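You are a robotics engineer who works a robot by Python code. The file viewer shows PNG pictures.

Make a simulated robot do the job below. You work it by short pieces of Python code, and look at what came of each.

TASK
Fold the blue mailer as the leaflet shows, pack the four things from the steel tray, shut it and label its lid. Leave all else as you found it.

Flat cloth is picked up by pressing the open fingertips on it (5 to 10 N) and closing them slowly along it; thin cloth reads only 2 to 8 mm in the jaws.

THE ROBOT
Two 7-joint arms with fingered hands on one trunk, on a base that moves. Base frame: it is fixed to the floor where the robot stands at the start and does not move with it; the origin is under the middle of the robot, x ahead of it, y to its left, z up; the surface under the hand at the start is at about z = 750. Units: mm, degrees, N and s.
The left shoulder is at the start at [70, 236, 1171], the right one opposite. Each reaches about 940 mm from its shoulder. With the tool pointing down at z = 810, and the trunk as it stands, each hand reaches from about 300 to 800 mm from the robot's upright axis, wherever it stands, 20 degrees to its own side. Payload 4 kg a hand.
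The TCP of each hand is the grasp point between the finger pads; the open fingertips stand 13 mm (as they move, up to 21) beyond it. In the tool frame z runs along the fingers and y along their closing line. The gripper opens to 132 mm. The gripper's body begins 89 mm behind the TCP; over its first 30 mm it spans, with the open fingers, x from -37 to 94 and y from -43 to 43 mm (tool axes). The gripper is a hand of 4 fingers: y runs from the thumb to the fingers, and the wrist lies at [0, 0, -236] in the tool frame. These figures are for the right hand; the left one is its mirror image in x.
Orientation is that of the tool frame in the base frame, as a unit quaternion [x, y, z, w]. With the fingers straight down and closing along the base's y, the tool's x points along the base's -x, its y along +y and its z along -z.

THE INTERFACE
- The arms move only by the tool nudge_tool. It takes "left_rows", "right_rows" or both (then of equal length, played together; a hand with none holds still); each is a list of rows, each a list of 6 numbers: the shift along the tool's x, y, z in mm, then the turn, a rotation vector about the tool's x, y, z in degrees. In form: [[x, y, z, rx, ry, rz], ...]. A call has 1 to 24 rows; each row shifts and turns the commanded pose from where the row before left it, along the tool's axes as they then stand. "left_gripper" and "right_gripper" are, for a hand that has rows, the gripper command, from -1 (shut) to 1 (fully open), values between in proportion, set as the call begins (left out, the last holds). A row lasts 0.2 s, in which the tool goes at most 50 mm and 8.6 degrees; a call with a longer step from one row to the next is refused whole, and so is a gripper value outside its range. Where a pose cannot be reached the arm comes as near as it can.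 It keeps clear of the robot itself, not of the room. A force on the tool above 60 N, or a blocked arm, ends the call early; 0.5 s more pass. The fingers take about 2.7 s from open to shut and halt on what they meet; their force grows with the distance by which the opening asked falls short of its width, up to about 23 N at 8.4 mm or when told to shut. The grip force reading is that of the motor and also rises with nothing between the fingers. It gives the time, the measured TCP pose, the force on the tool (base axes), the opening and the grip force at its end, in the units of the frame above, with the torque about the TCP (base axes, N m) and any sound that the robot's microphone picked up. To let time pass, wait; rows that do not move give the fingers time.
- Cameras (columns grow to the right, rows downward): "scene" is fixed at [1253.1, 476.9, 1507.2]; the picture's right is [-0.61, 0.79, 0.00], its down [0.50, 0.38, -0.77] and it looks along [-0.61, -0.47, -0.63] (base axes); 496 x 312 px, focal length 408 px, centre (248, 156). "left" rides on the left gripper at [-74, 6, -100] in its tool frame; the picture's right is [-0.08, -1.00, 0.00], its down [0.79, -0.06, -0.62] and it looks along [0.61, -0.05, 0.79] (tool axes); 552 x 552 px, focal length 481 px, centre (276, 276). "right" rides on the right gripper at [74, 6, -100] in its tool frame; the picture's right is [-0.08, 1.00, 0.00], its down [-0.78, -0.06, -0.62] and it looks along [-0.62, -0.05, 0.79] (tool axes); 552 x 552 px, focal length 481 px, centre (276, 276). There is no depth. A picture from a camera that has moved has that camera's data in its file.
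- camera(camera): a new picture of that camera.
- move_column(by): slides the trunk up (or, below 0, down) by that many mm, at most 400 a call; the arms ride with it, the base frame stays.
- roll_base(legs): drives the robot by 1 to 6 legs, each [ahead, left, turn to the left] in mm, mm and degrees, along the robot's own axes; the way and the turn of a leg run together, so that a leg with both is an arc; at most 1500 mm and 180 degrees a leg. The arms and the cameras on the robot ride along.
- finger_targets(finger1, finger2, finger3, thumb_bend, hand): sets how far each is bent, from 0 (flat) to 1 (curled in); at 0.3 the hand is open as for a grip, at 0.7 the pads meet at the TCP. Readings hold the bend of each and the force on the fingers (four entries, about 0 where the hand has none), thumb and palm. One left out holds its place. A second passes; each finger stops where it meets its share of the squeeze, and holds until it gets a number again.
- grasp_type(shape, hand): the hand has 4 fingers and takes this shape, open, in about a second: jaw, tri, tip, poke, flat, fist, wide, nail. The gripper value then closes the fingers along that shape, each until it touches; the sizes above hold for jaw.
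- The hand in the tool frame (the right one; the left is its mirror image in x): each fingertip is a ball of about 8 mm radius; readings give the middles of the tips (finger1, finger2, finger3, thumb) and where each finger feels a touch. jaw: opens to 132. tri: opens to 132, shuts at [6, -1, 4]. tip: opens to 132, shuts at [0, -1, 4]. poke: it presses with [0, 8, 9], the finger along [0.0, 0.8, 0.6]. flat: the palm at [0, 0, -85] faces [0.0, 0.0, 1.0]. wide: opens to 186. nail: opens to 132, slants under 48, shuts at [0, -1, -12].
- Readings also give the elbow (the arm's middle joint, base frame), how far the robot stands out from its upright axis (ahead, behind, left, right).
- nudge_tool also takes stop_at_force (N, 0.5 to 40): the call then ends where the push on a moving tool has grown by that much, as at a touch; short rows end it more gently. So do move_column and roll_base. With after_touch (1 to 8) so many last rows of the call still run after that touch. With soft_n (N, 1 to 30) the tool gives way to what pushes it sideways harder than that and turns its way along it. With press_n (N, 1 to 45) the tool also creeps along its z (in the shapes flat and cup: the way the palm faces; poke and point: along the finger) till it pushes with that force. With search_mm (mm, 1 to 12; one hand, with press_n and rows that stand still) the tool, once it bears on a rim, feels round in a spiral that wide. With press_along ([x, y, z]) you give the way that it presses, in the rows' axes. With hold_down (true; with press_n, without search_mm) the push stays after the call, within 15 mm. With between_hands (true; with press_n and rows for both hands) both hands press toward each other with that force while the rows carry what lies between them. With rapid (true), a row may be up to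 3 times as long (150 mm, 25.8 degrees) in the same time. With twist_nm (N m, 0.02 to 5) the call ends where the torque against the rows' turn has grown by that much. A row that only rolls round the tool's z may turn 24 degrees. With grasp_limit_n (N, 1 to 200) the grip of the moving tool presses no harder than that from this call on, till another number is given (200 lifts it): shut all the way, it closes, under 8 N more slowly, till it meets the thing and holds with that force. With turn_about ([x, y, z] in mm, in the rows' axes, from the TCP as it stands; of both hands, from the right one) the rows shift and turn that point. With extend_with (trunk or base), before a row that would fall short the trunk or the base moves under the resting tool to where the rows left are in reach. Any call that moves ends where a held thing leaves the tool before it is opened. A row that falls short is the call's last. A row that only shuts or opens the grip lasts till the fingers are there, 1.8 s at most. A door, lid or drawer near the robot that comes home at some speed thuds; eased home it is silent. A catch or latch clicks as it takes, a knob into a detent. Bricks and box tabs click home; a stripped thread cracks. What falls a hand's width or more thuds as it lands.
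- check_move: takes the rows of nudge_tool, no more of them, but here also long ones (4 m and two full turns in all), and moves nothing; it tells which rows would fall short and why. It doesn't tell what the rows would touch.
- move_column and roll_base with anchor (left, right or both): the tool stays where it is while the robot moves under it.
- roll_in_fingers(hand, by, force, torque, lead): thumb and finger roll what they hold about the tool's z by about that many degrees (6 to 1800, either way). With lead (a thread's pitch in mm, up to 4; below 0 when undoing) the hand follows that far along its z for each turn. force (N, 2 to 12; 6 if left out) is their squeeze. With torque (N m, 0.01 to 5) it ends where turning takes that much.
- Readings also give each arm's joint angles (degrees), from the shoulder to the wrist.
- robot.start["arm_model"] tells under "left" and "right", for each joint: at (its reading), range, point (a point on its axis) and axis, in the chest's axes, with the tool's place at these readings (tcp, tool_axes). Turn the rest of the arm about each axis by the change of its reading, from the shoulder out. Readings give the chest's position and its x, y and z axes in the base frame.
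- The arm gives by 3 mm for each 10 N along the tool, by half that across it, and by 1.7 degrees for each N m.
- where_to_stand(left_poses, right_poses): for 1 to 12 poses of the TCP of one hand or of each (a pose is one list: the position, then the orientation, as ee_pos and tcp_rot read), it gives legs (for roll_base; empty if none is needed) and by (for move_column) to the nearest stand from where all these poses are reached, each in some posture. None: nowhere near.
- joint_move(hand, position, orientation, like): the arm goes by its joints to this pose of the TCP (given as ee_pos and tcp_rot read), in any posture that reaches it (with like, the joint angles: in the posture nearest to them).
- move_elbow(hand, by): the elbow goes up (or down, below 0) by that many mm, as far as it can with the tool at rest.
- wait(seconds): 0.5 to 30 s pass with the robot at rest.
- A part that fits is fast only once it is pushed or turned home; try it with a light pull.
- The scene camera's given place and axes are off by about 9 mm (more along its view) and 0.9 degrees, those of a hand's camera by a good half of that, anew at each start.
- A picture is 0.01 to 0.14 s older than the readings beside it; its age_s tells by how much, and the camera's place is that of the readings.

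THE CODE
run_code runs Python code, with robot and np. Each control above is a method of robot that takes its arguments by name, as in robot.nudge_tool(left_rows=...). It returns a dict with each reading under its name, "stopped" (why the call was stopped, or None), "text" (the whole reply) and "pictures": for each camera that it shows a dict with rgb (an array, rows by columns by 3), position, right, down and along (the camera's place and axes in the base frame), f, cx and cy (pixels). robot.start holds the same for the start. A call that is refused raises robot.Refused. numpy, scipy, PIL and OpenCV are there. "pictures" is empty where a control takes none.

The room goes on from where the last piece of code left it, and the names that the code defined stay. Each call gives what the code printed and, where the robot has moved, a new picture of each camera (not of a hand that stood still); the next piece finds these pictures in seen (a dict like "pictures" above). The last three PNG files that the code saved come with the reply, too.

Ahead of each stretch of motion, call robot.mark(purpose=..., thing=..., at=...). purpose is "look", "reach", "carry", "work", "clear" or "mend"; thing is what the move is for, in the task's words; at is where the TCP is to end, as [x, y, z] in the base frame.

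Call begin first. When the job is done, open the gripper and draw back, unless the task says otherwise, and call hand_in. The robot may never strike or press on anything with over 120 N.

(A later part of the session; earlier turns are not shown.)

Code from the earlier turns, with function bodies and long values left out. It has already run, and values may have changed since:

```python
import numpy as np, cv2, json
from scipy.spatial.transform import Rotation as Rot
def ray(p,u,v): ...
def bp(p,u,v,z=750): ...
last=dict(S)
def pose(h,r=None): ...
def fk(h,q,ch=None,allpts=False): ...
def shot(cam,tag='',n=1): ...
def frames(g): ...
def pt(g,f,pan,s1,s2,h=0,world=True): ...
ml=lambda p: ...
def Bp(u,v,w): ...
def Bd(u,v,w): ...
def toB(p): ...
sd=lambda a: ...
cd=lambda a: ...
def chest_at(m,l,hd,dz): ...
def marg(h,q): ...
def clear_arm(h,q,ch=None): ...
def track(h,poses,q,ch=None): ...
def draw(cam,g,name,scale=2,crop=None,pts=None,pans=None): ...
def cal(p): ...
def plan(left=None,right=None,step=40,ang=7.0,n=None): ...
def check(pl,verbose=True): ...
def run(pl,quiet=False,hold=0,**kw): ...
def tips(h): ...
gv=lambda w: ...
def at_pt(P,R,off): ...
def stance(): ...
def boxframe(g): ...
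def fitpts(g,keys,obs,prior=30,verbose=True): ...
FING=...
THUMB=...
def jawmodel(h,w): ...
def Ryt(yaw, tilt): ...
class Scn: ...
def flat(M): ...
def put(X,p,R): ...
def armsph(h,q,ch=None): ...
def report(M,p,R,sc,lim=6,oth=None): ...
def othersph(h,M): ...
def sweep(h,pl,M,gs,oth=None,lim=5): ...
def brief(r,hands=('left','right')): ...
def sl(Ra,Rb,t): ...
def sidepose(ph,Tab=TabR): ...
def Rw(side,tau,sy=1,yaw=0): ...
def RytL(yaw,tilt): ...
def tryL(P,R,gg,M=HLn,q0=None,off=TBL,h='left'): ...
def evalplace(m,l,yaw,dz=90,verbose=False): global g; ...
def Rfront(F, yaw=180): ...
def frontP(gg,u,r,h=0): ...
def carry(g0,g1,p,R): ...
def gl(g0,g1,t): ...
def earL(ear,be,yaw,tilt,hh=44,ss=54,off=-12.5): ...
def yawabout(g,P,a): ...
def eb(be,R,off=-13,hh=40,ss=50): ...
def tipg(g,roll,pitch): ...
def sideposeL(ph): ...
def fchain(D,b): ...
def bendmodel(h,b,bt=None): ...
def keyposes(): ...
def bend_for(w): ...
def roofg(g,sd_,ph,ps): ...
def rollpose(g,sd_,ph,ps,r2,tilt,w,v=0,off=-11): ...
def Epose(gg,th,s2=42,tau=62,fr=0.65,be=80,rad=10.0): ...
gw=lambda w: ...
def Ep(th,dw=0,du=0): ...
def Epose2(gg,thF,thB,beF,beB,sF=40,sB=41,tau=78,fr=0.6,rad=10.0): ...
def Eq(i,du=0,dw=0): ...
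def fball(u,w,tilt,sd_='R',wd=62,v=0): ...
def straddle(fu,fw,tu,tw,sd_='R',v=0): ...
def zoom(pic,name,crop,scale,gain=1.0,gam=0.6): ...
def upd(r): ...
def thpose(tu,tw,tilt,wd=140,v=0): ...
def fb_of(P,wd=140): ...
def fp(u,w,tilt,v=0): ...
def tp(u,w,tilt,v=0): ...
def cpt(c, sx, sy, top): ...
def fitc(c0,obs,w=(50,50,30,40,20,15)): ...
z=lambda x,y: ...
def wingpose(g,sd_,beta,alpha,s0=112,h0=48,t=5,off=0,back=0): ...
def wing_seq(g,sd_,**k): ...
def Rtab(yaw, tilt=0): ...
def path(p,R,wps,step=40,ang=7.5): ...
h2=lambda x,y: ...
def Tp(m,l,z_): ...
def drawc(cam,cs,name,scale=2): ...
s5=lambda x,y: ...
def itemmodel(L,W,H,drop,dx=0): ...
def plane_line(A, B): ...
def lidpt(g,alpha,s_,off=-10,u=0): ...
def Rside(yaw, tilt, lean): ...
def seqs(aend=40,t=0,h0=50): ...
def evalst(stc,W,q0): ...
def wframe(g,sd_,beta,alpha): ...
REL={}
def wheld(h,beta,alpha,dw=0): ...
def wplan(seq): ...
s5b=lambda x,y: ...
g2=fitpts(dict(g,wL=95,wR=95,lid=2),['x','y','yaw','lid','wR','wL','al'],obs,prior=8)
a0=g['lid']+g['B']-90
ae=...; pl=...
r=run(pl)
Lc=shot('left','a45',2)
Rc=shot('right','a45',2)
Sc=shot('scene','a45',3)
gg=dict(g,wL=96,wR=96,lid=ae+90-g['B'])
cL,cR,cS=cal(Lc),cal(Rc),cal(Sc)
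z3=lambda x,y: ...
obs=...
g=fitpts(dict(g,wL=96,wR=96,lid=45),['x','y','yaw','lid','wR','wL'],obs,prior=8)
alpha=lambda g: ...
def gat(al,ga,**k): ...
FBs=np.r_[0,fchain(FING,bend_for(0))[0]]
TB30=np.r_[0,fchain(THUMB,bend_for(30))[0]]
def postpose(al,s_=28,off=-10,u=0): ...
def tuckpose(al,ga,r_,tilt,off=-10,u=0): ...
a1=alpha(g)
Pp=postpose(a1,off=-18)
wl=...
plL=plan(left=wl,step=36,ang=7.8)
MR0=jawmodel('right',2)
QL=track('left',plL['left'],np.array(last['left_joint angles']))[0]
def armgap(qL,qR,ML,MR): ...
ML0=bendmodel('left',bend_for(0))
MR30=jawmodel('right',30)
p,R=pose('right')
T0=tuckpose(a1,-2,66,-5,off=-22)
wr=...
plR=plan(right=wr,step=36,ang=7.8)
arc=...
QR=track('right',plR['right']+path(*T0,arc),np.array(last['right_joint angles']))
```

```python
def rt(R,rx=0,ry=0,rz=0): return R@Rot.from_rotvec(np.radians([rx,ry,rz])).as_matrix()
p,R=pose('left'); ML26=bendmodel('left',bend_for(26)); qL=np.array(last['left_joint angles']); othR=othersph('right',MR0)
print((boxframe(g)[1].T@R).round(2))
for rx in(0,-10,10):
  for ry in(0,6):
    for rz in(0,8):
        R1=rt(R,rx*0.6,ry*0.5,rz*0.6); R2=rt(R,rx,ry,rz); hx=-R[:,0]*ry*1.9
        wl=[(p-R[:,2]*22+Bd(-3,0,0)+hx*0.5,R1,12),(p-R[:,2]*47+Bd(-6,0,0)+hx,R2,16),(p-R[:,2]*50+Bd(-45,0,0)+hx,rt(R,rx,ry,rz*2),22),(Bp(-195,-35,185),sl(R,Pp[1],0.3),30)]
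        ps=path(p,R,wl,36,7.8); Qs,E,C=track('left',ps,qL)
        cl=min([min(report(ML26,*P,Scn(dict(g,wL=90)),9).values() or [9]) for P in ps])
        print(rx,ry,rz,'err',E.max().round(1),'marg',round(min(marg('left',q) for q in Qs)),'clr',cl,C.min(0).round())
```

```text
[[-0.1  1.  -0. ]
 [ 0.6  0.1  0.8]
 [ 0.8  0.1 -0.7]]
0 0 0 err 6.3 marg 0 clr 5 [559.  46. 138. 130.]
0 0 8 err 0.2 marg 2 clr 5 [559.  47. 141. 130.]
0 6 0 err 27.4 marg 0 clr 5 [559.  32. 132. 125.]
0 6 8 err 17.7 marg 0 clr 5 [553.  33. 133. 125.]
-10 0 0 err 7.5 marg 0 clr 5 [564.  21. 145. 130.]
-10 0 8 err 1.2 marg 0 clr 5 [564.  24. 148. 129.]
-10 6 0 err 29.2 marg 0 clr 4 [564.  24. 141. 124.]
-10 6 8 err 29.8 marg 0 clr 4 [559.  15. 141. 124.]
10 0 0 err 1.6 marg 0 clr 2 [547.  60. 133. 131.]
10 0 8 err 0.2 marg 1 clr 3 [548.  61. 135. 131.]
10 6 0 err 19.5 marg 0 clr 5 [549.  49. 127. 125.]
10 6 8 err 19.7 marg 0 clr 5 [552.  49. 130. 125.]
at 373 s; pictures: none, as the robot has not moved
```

```python
p,R=pose('left'); Pp=postpose(a1,s_=30,off=-17)
wl=[(p-R[:,2]*22+Bd(-3,0,0),rt(R,1,0,5),12),(p-R[:,2]*47+Bd(-6,0,0),rt(R,2,0,9),16),(p-R[:,2]*49+Bd(-42,0,0),rt(R,2,-2,17),22),(Bp(-182,-28,186),sl(R,Pp[1],0.36),30),(Bp(-150,28,212),sl(R,Pp[1],0.7),30),(Bp(-60,68,168),sl(R,Pp[1],0.95),32),(Pp[0]+Bd(-6,8,14),Pp[1],22),(Pp[0],Pp[1],10)]
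A=[(p+Bd(-1,0,0),R),(p+Bd(-2.5,0,0),R)]+path(p+Bd(-2.5,0,0),R,wl,36,7.8)
ok=check({'left':A[:24]}); sweep('left',{'left':A[:14]},ML26,dict(g,wL=90),othR,5); sweep('left',{'left':A[14:]},ML0,dict(g,wL=90),othR,5); print(len(A))
if ok:
    robot.mark(purpose='clear',thing='left wing of the lid',at=A[7][0].round().tolist())
    r=run({'left':A[:9]},left_gripper=gw(26))
    Sc=shot('scene','rel',3); draw(cal(Sc),dict(g,wL=90),'c.png',5,(70,30,270,230))
    if not r['stopped']:
        robot.mark(purpose='reach',thing='lid of the mailer',at=Pp[0].round().tolist())
        r=run({'left':A[9:]},left_gripper=-1); brief(r,['right'])
        Lc=shot('left','post',2); Sc=shot('scene','post',3); draw(cal(Lc),dict(g,wL=90),'a.png',2); draw(cal(Sc),dict(g,wL=90),'b.png',5,(70,30,270,230))
```

```text
n 24 | every row is in reach
   left err 0.0 q [  97.   -3. -126.   59.  -61.   24.  -15.] clear wall/stand/disp/table [417.  60. 140. 123.]
   0 [-109.  -25.  129.] {'th/wL': 5, 'body/tuck': 5}
   1 [-111.  -25.  129.] {'body/tuck': 5}
   6 [-145.  -62.  161.] {'f3/wL': 5}
24
t=376.0 stopped=None
 L B=[-168.3  -43.   174.9] F=[-0.2  0.2 -0.7] w=26.7 ff=[0.1, 0.0, 0.0, 0.0, 0.1, 0.1] q=[118, 11, -141, 139, -61, -46, 112]
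  | left joints allow a turn about the tool's z of: [280.0, -60.0]
t=379.4 stopped=None
 L B=[  1.3  82.9 115.2] F=[-0.4  0.7  0.1] w=0.0 ff=[0.0, 0.7, 0.0, 0.0, 0.0, 0.0] q=[99, -4, -128, 61, -58, 26, -12]
  | left joints allow a turn about the tool's z of: [170.0, -200.0]
t=379.4 stopped=None
 R B=[104.4 -23.5 130.8] F=[-1.  -1.3  2.6] w=0.0 ff=[5.5, 8.3, 9.6, 0.1, 22.6, 0.0] q=[95, 28, -128, 125, -48, -64, 83]
  | left joints allow a turn about the tool's z of: [170.0, -200.0]
at 380 s; pictures: scene, left, c.png, a.png, b.png
```

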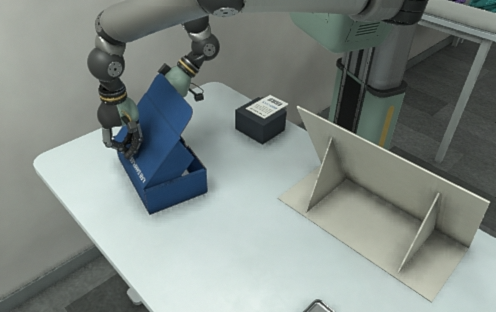

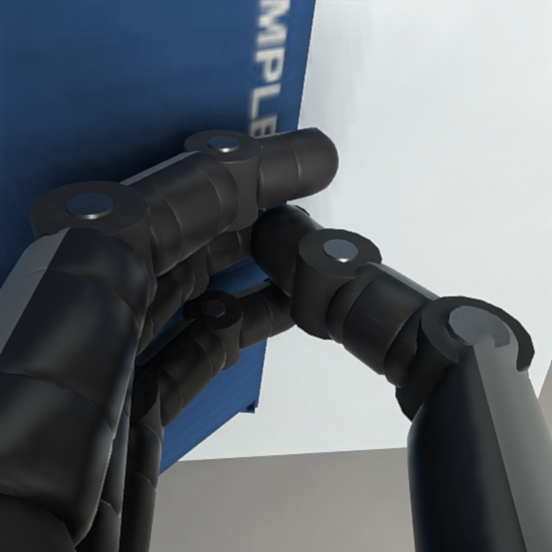

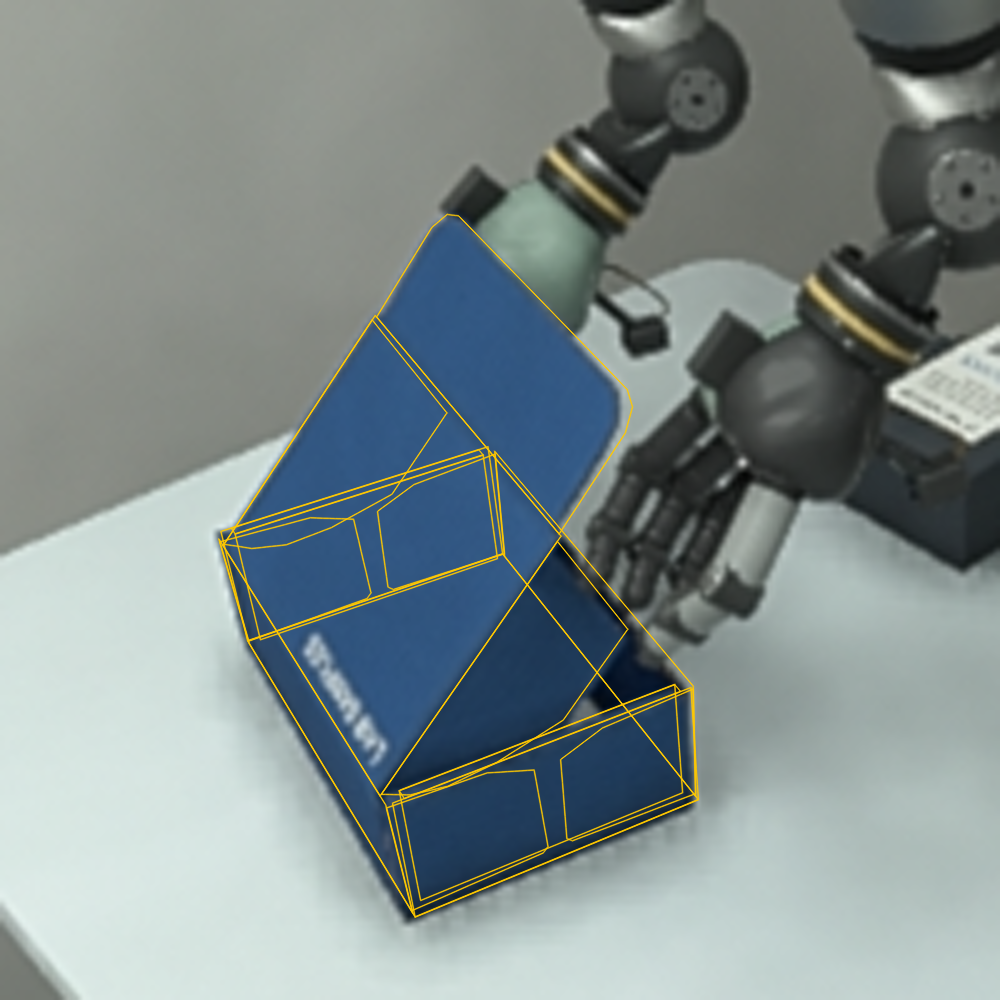

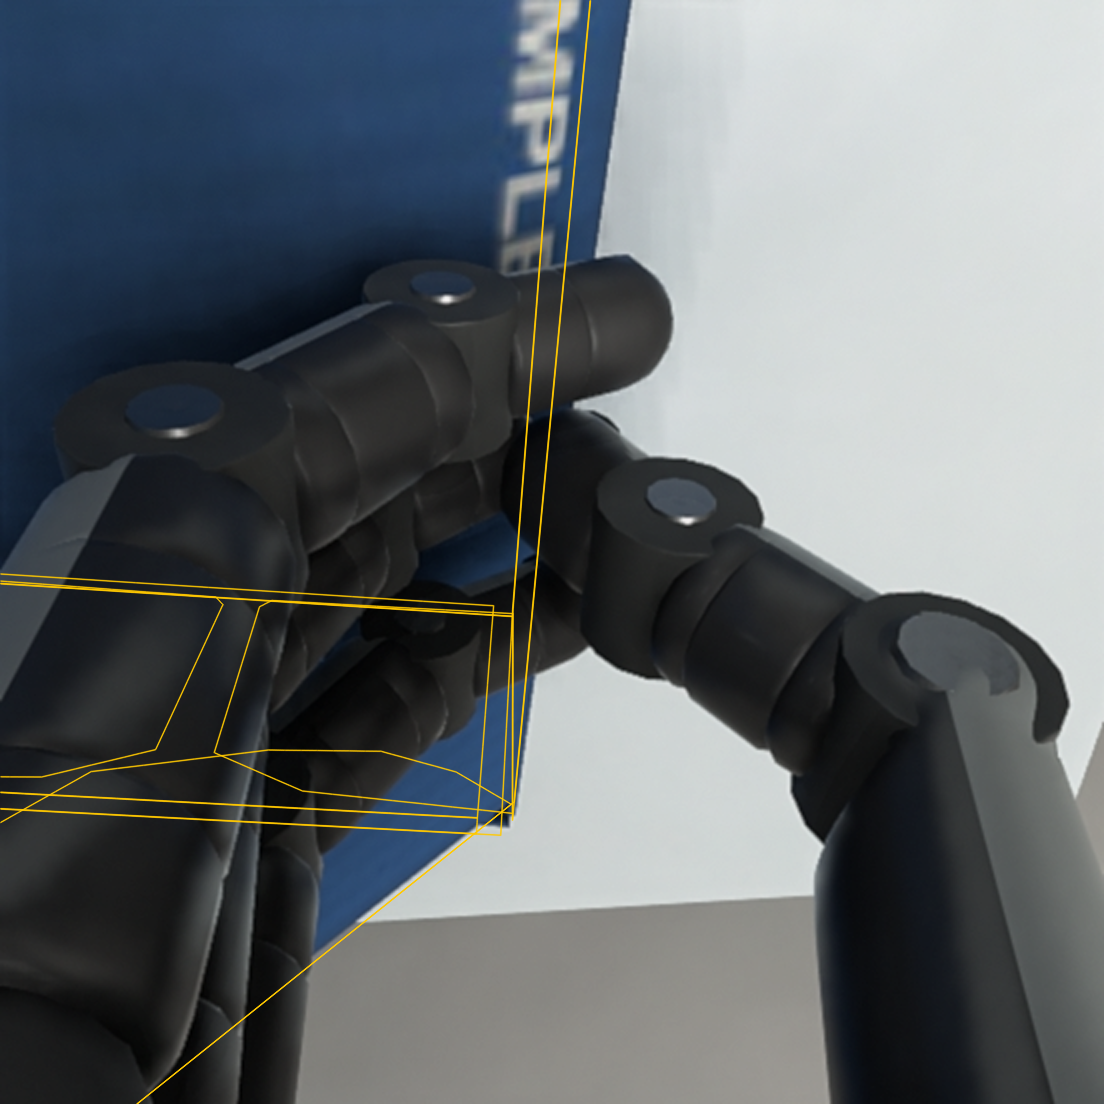

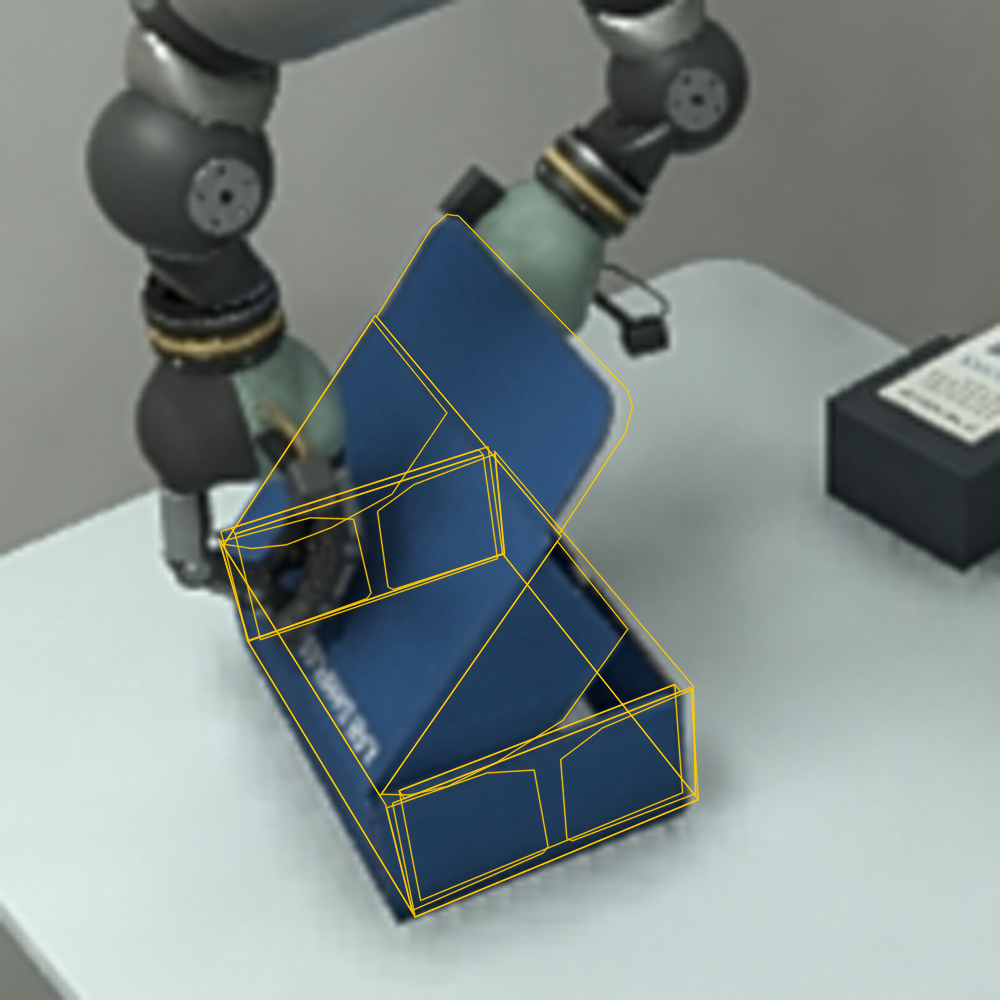

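```python
cL,cS=cal(Lc),cal(Sc); Rc=shot('right','post',2); cR=cal(Rc)
zoom(Sc,'a.png',(100,60,230,225),7,1.2,0.7); zoom(Rc,'b.png',(120,0,420,552),2,1.6,0.6)
print(np.round([toB(t) for t in tips('left')],1).tolist())
print([toB(bp(cL,*h2(*uv),828)).round(1).tolist() for uv in [(630,0),(598,250),(535,680),(511,820)]])
```

```text
[[-21.3, 86.4, 114.9], [1.7, 73.1, 108.4], [24.4, 84.5, 113.3], [1.5, 84.3, 113.1]]
[[-52.2, 87.1, 76.3], [-19.0, 86.7, 76.3], [74.0, 83.9, 76.3], [122.6, 81.6, 76.3]]
at 382 s; pictures: a.png, b.png
```

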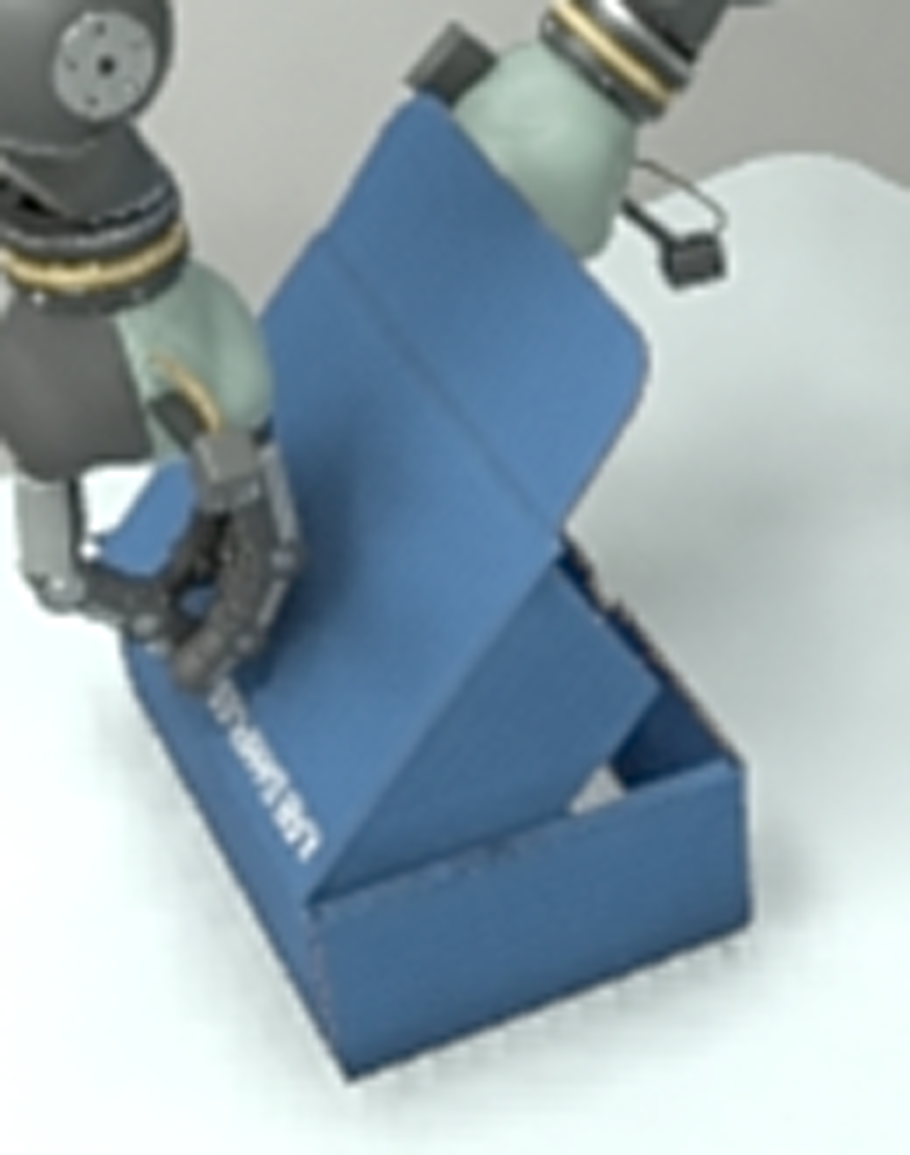

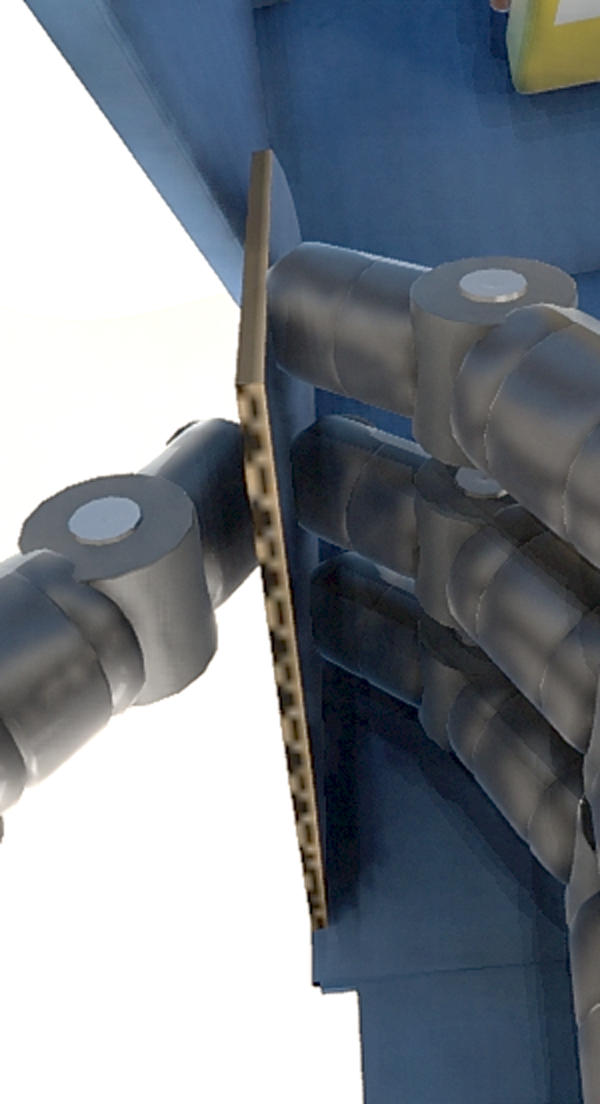

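```python
s7=lambda x,y:(100+x/7,60+y/7); r2_=lambda x,y:(120+x/2,y/2)
obs=[(cS,'L','b',0,s7(350,1081)),(cS,'L','-b',0,s7(751,921)),(cS,'L','-b','Hs',s7(742,765)),(cS,'lid','-al',0,s7(305,900)),(cS,'lid','-al','Ll',s7(560,540)),(cS,'lid','al','Ll',s7(318,236)),(cS,'wL','w2','Lw',s7(659,688)),
 (cR,'wR','w1','Lw',r2_(262,152)),(cR,'wR','w2','Lw',r2_(249,384)),(cR,'lid','al','Ll',r2_(319,986)),(cL,'R','b','Hs',h2(509,826))]
g_prev=dict(g); g=fitpts(dict(g,wL=90),['x','y','yaw','lid','wR','wL'],obs,prior=8); a1=alpha(g); print(a1)
tp_=toB(tips('left')[1]); print('ball s,off',(-(tp_[1]-82)*sd(a1)+(tp_[2]-76.3)*cd(a1)).round(1),((tp_[1]-82)*cd(a1)+(tp_[2]-76.3)*sd(a1)).round(1))
p,R=pose('left'); nrm=Bd(0,-cd(a1),-sd(a1))
robot.mark(purpose='reach',thing='lid of the mailer',at=(p+nrm*4).round().tolist())
r=run({'left':[(p+nrm*d,R) for d in(1.5,3,4.5,6,7.5)]},stop_at_force=1.2); brief(r,['right'])
tp_=toB(tips('left')[1]); print('ball s,off',(-(tp_[1]-82)*sd(a1)+(tp_[2]-76.3)*cd(a1)).round(1),((tp_[1]-82)*cd(a1)+(tp_[2]-76.3)*sd(a1)).round(1)); print({k:v for k,v in r.items() if 'touch' in k})
```

```text
{'x': (720.8, 0.8), 'y': (-197.5, 0.5), 'yaw': (-22.2, 0.3), 'lid': (44.7, 0.2), 'wR': (95.4, 0.5), 'wL': (87.2, 2.2)} rms 1.11
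42.783641749842076
ball s,off 32.2 12.5
t=383.0 stopped=stopped in row 2 (left hand): the force on the tool changed by as much as was asked; the commanded pose now lies on the row's line, as far along as the tool got
 L B=[  1.9  79.2 115.3] F=[-0.7  1.5  0.5] w=0.0 ff=[0.0, 0.5, 0.0, 0.0, 0.0, 0.0] q=[99, -4, -128, 61, -58, 26, -12]
  | left joints allow a turn about the tool's z of: [170.0, -200.0]
  | stopped in row 2 (left hand): the force on the tool changed by as much as was asked; the commanded pose now lies on the row's line, as far along as the tool got
t=383.0 stopped=stopped in row 2 (left hand): the force on the tool changed by as much as was asked; the commanded pose now lies on the row's line, as far along as the tool got
 R B=[109.  -24.3 132.6] F=[-1.6 -0.4  1. ] w=0.0 ff=[5.4, 8.3, 9.9, 0.1, 22.1, 0.1] q=[95, 28, -128, 125, -47, -64, 82]
  | left joints allow a turn about the tool's z of: [170.0, -200.0]
  | stopped in row 2 (left hand): the force on the tool changed by as much as was asked; the commanded pose now lies on the row's line, as far along as the tool got
ball s,off 32.2 12.7
{'left_touch': [None, [0.1, 31.5, -2.0], None, None], 'right_touch': [[23.3, -1.9, 5.4], [0.0, -1.3, 4.9], [-23.5, -1.8, 4.7], [0.3, -4.3, 3.3]]}
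at 383 s; pictures: scene
```

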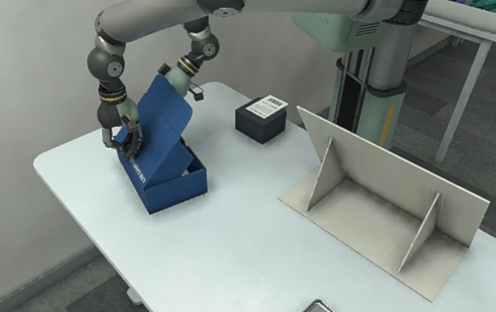

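```python
def toolpt(c,h,pr,uv,x):
    p,R=pr; o=R.T@(c['position']-p); d=R.T@ray(c,*uv); return (o+d*(x-o[0])/d[0]).round(1)
prR=pose('right'); cR=cal(shot('right','k',1))
for nm,uv,x in [('th DIP 34',(107,267),9.5),('f1 DIP 34',(468,138),32.5),('f2 DIP 34',(448,238),9.5),('th DIP 2',(172,259),9.5),('f1 DIP 2',(366,142),32.5),('f2 DIP 2',(360,241),9.5),('th PIP 2',(30,347),10.5),('f1 PIP 2',(505,217),33.5),('th ball 34',(172,248),0)]:
    print(nm,toolpt(cR,'right',prR,uv,x))
print(FING,THUMB)
print([(prR[1].T@(t-prR[0])).round(1).tolist() for t in tips('right')])
```

```text
th DIP 34 [  9.5 -36.  -13.2]
f1 DIP 34 [ 32.5  38.5 -12.6]
f2 DIP 34 [  9.5  38.4 -11.6]
th DIP 2 [  9.5 -21.8 -11.9]
f1 DIP 2 [ 32.5  20.1 -10.7]
f2 DIP 2 [  9.5  19.7 -10.3]
th PIP 2 [ 10.5 -43.5 -37.1]
f1 PIP 2 [ 33.5  34.4 -40.9]
th ball 34 [  0.  -26.7   6. ]
{'flat': [(101, -11), (85, -28), (63, -52), (30, -89)], 'nail': [(28.5, -11), (48, -24), (53, -52), (30, -89)], 'open': [(74, 5), (72, -18), (60, -47), (30, -89)], 'shut': [(8, 5), (20, -15), (35, -44), (30, -89)]} {'nail': [(-30, -13), (-50, -23), (-60, -54), (-35, -89)], 'open': [(-76, 4), (-74, -20), (-60, -50), (-35, -89)], 'shut': [(-10, 4), (-22, -17), (-42, -45), (-35, -89)], 'flat': [(-97.5, -12.3), (-82, -29), (-62, -53), (-35, -89)]}
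[[23.8, 3.1, 4.8], [-0.1, 4.4, 5.0], [-23.8, 4.8, 4.2], [0.3, -9.7, 3.1]]
at 385 s; pictures: none, as the robot has not moved
```

```python
print(ml(np.array(last['right_elbow'])).round(), clear_arm('right',np.array(last['right_joint angles'])).round())
OW=50; TBo=np.r_[0,fchain(THUMB,bend_for(OW))[0]]; MRo=jawmodel('right',OW); MR26=jawmodel('right',26)
def tuckpose(al,ga,r_,tilt,off=-10.5,u=0):
    gg=gat(al,ga); return at_pt(pt(gg,frames(gg),'tuck',u,r_,off),Ryt(180,tilt),TBo)
p,R=pose('right'); T0=tuckpose(a1,-2,66,-6,off=-22); qR=np.array(last['right_joint angles'])
def rpath(uo,f1,f2,v1,w1):
    return [(p-R[:,2]*22+Bd(4,0,0),R,12),(p-R[:,2]*47+Bd(7,0,0),R,16),(p-R[:,2]*50+Bd(36,0,0),rt(R,0,-3,0),22),(Bp(uo,v1,w1),sl(R,f1,0.5),30),(Bp(uo-25,-85,280),sl(f1,T0[1],f2),30),(Bp(40,-92,285),T0[1],32),(T0[0],T0[1],18)]
for nm,a in {'a':(168,T0[1],0.0,-70,215),'b':(168,Ryt(100,0),0.3,-60,215),'c':(168,Ryt(120,0),0.4,-50,215),'d':(165,Ryt(90,0),0.1,-45,215)}.items():
    ps=path(p,R,rpath(*a),36,7.8); Qs,E,C=track('right',ps,qR)
    print(nm,len(ps),E.max().round(),round(min(marg('right',q) for q in Qs)),C[:,0].round().astype(int).tolist()); sweep('right',{'right':ps[2:]},MR26,dict(g,wR=90),None,5)
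```

```text
[ 466. -380. 1269.] [118. 288. 114. 127.]
a 25 0.0 6 [108, 103, 103, 95, 72, 61, 49, 41, 38, 36, 37, 39, 45, 52, 61, 72, 86, 102, 121, 141, 163, 187, 200, 213, 225]
   22 [  0. -85. 254.] {'th/tuck': 1}
b 24 0.0 8 [108, 103, 103, 94, 70, 61, 59, 59, 64, 71, 81, 94, 110, 127, 138, 149, 159, 169, 178, 188, 197, 208, 219, 231]
   3 [152. -61. 181.] {'f3/tuck': 1}
   4 [158. -61. 194.] {'f3/tuck': -2}
   21 [  0. -85. 254.] {'th/tuck': 1}
c 23 0.0 8 [108, 103, 103, 94, 70, 60, 56, 55, 58, 63, 70, 78, 90, 103, 119, 134, 149, 164, 179, 194, 205, 217, 228]
   3 [151. -59. 179.] {'f3/tuck': 2}
   4 [156. -56. 190.] {'f3/tuck': -5}
   5 [162. -53. 202.] {'f3/tuck': 3}
   20 [  0. -85. 254.] {'th/tuck': 1}
d 25 0.0 8 [108, 103, 104, 92, 69, 64, 64, 67, 76, 90, 107, 125, 135, 144, 153, 161, 168, 175, 182, 189, 195, 201, 211, 222, 233]
   3 [152. -56. 183.] {'f3/tuck': -6}
   4 [157. -51. 197.] {'f2/tuck': 1, 'f3/tuck': 3}
   5 [163. -46. 211.] {'f2/tuck': 4}
   22 [  0. -85. 254.] {'th/tuck': 1}
at 385 s; pictures: none, as the robot has not moved
```

```python
def rpath(rx,uo):
    R3=rt(R,rx,-4,0)
    return [(p-R[:,2]*22+Bd(4,0,0),R,12),(p-R[:,2]*47+Bd(7,0,0),R,16),(p-R[:,2]*49+Bd(uo-112,0,0),R3,24),(Bp(uo+4,-62,222),sl(R3,Ryt(100,0),0.55),30),(Bp(uo-25,-85,285),sl(Ryt(100,0),T0[1],0.3),30),(Bp(40,-98,288),T0[1],32),(T0[0],T0[1],16)]
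for a in[(0,170),(8,168),(-8,168),(-12,166)]:
    ps=path(p,R,rpath(*a),36,7.8); Qs,E,C=track('right',ps,qR)
    print(a,len(ps),E.max().round(),round(min(marg('right',q) for q in Qs)),C[:,0].round().astype(int).tolist()); sweep('right',{'right':ps[2:9]},MR26,dict(g,wR=90),None,8); sweep('right',{'right':ps[9:]},MRo,dict(g,wR=90),None,8)
```

```text
(0, 170) 25 0.0 7 [108, 103, 104, 91, 67, 50, 53, 55, 60, 66, 75, 86, 101, 118, 132, 143, 153, 163, 173, 182, 192, 202, 212, 222, 232]
   1 [129. -60. 164.] {'f3/wR': 6}
   2 [159. -74. 255.] {'f3/tuck': 8}
(8, 168) 25 0.0 3 [108, 103, 104, 121, 183, 157, 114, 95, 87, 88, 92, 99, 110, 124, 136, 146, 155, 165, 174, 184, 193, 203, 213, 223, 233]
   1 [129. -60. 164.] {'f3/wR': 5}
   4 [167. -61. 187.] {'f3/tuck': 2}
   5 [169. -62. 202.] {'f3/tuck': 7}
   1 [163. -69. 242.] {'f3/tuck': 6}
   2 [157. -74. 255.] {'f3/tuck': 6}
(-8, 168) 25 0.0 4 [108, 103, 104, 72, 38, 25, 32, 41, 50, 60, 70, 84, 101, 121, 135, 145, 155, 165, 174, 183, 193, 202, 212, 222, 232]
   1 [128. -60. 164.] {'f3/wR': 7}
   1 [163. -69. 242.] {'f3/tuck': 7}
   2 [157. -74. 255.] {'f3/tuck': 7}
(-12, 166) 25 0.0 5 [108, 103, 103, 66, 30, 21, 26, 35, 46, 57, 69, 83, 101, 123, 136, 146, 156, 166, 175, 184, 193, 203, 212, 222, 232]
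   1 [128. -60. 164.] {'f3/wR': 7}
   1 [161. -69. 242.] {'f3/tuck': 6}
   2 [155. -74. 255.] {'f3/tuck': 6}
at 385 s; pictures: none, as the robot has not moved
```

```python
R3=rt(R,3,-4,0); R4=sl(R3,Ryt(100,0),0.55)
A=[(p+Bd(1,0,0),R),(p+Bd(2.5,0,0),R)]+path(p+Bd(2.5,0,0),R,[(p-R[:,2]*22+Bd(4,0,0),R,12),(p-R[:,2]*48+Bd(7,0,0),R,16),(p-R[:,2]*52+Bd(61,0,0),R3,24),(Bp(177,-62,225),R4,30)],36,7.8)
ok=check({'right':A}); sweep('right',{'right':A[2:]},MR26,dict(g,wR=90),None,6)
robot.mark(purpose='clear',thing='right wing of the lid',at=A[-1][0].round().tolist())
if ok:
    r=run({'right':A},right_gripper=gv(26)); brief(r,['left']); print(ml(np.array(last['right_elbow'])).round())
    Lc=shot('left','rel2',2); Sc=shot('scene','rel2',3); g['wR']=g['wL']=89; draw(cal(Sc),g,'b.png',5,(70,30,270,230)); Rc=shot('right','rel2',2); draw(cal(Rc),g,'a.png',2)
```

```text
n 12 | every row is in reach
   right err 0.0 q [ 112.   45. -115.  129.  -67.  -16.   71.] clear wall/stand/disp/table [ 57. 293. 105. 128.]
t=390.8 stopped=None
 R B=[174.6 -63.3 223.7] F=[ 0.2 -0.8  1.2] w=25.8 ff=[0.0, 0.0, 0.0, 0.1, 0.0, 0.0] q=[115, 43, -118, 130, -65, -16, 73]
  | right joints allow a turn about the tool's z of: [100.0, -250.0]
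t=390.8 stopped=None
 L B=[  2.1  78.1 114.1] F=[ 1.3 -0.5  0.2] w=0.0 ff=[0.0, 0.0, 0.0, 0.1, 0.1, 0.1] q=[99, -4, -128, 61, -58, 26, -12]
  | right joints allow a turn about the tool's z of: [100.0, -250.0]
[ 377. -431. 1362.]
at 392 s; pictures: scene, right, b.png, a.png
```

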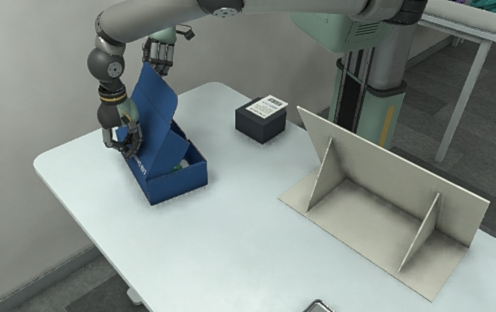

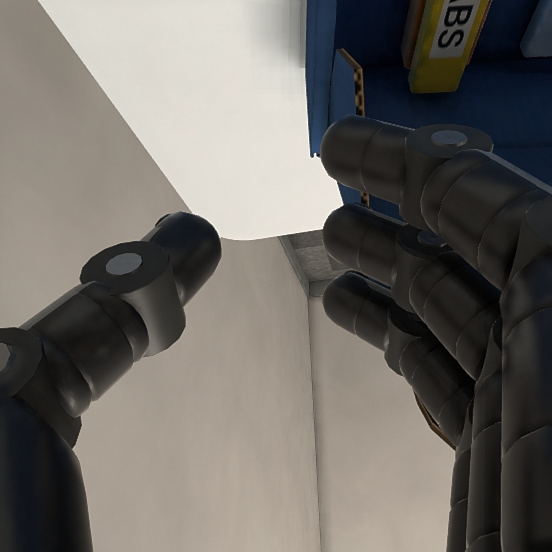

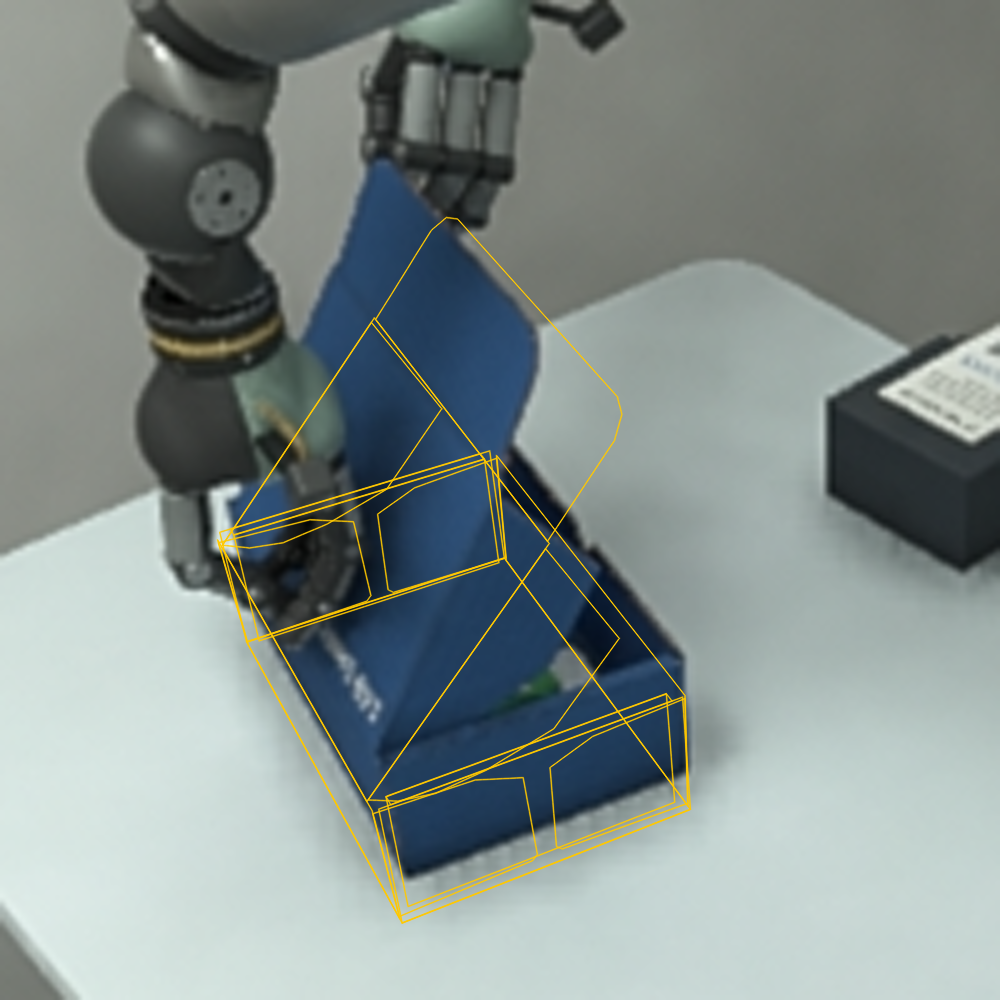

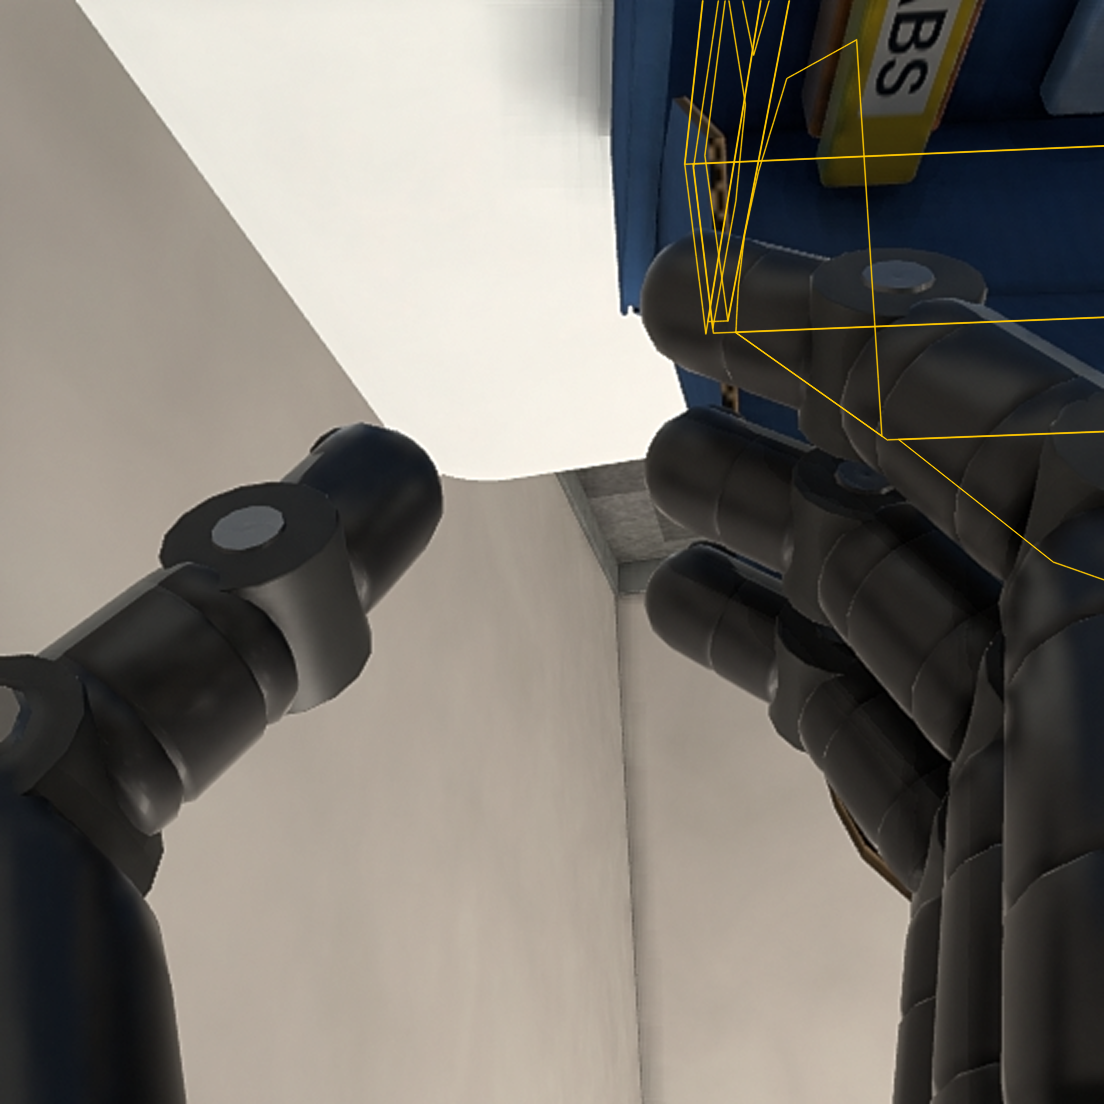

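```python
cL,cS,cR=cal(Lc),cal(Sc),cal(Rc)
obs=[(cS,'L','b',0,s5b(407,876)),(cS,'L','-b',0,s5b(689,771)),(cS,'L','-b','Hs',s5b(682,660)),(cS,'lid','-al',0,s5b(380,752)),(cS,'lid','-al','Ll',s5b(498,490)),(cS,'wL','w2','Lw',s5b(600,568)),(cS,'R','b','Hs',s5b(226,492)),
 (cR,'wR','w1','Lw',h2(680,98)),(cR,'wR','w2','Lw',h2(716,137)),(cR,'R','b','Hs',h2(623,312)),(cR,'R','b',0,h2(612,135))]
g_prev=dict(g); g0=dict(g,lid=27); d=Bd(22,-15,0); g0['x']+=d[0]; g0['y']+=d[1]
g=fitpts(g0,['x','y','yaw','lid','wR','wL'],obs,prior=15); a1=alpha(g); print(a1,'shift',(boxframe(g_prev)[1].T@np.array([g['x']-g_prev['x'],g['y']-g_prev['y'],0])).round(1))
draw(cS,g,'a.png',6,(90,50,230,225)); zoom(Rc,'b.png',(280,0,420,220),5,1.8,0.6); draw(cL,g,'c.png',2)
brief(last)
```

```text
{'x': (697.9, 0.8), 'y': (-217.9, 0.9), 'yaw': (-22.1, 0.3), 'lid': (33.2, 0.4), 'wR': (88.4, 1.0), 'wL': (85.7, 2.8)} rms 0.73
31.28577463946428 shift [ 27.5 -13.5   0. ]
t=390.8 stopped=None
 L B=[-25.3  91.6 114.1] F=[ 1.3 -0.5  0.2] w=0.0 ff=[0.0, 0.0, 0.0, 0.1, 0.1, 0.1] q=[99, -4, -128, 61, -58, 26, -12]
 R B=[147.  -50.  223.7] F=[ 0.2 -0.8  1.2] w=25.8 ff=[0.0, 0.0, 0.0, 0.1, 0.0, 0.0] q=[115, 43, -118, 130, -65, -16, 73]
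at 392 s; pictures: a.png, b.png, c.png
```

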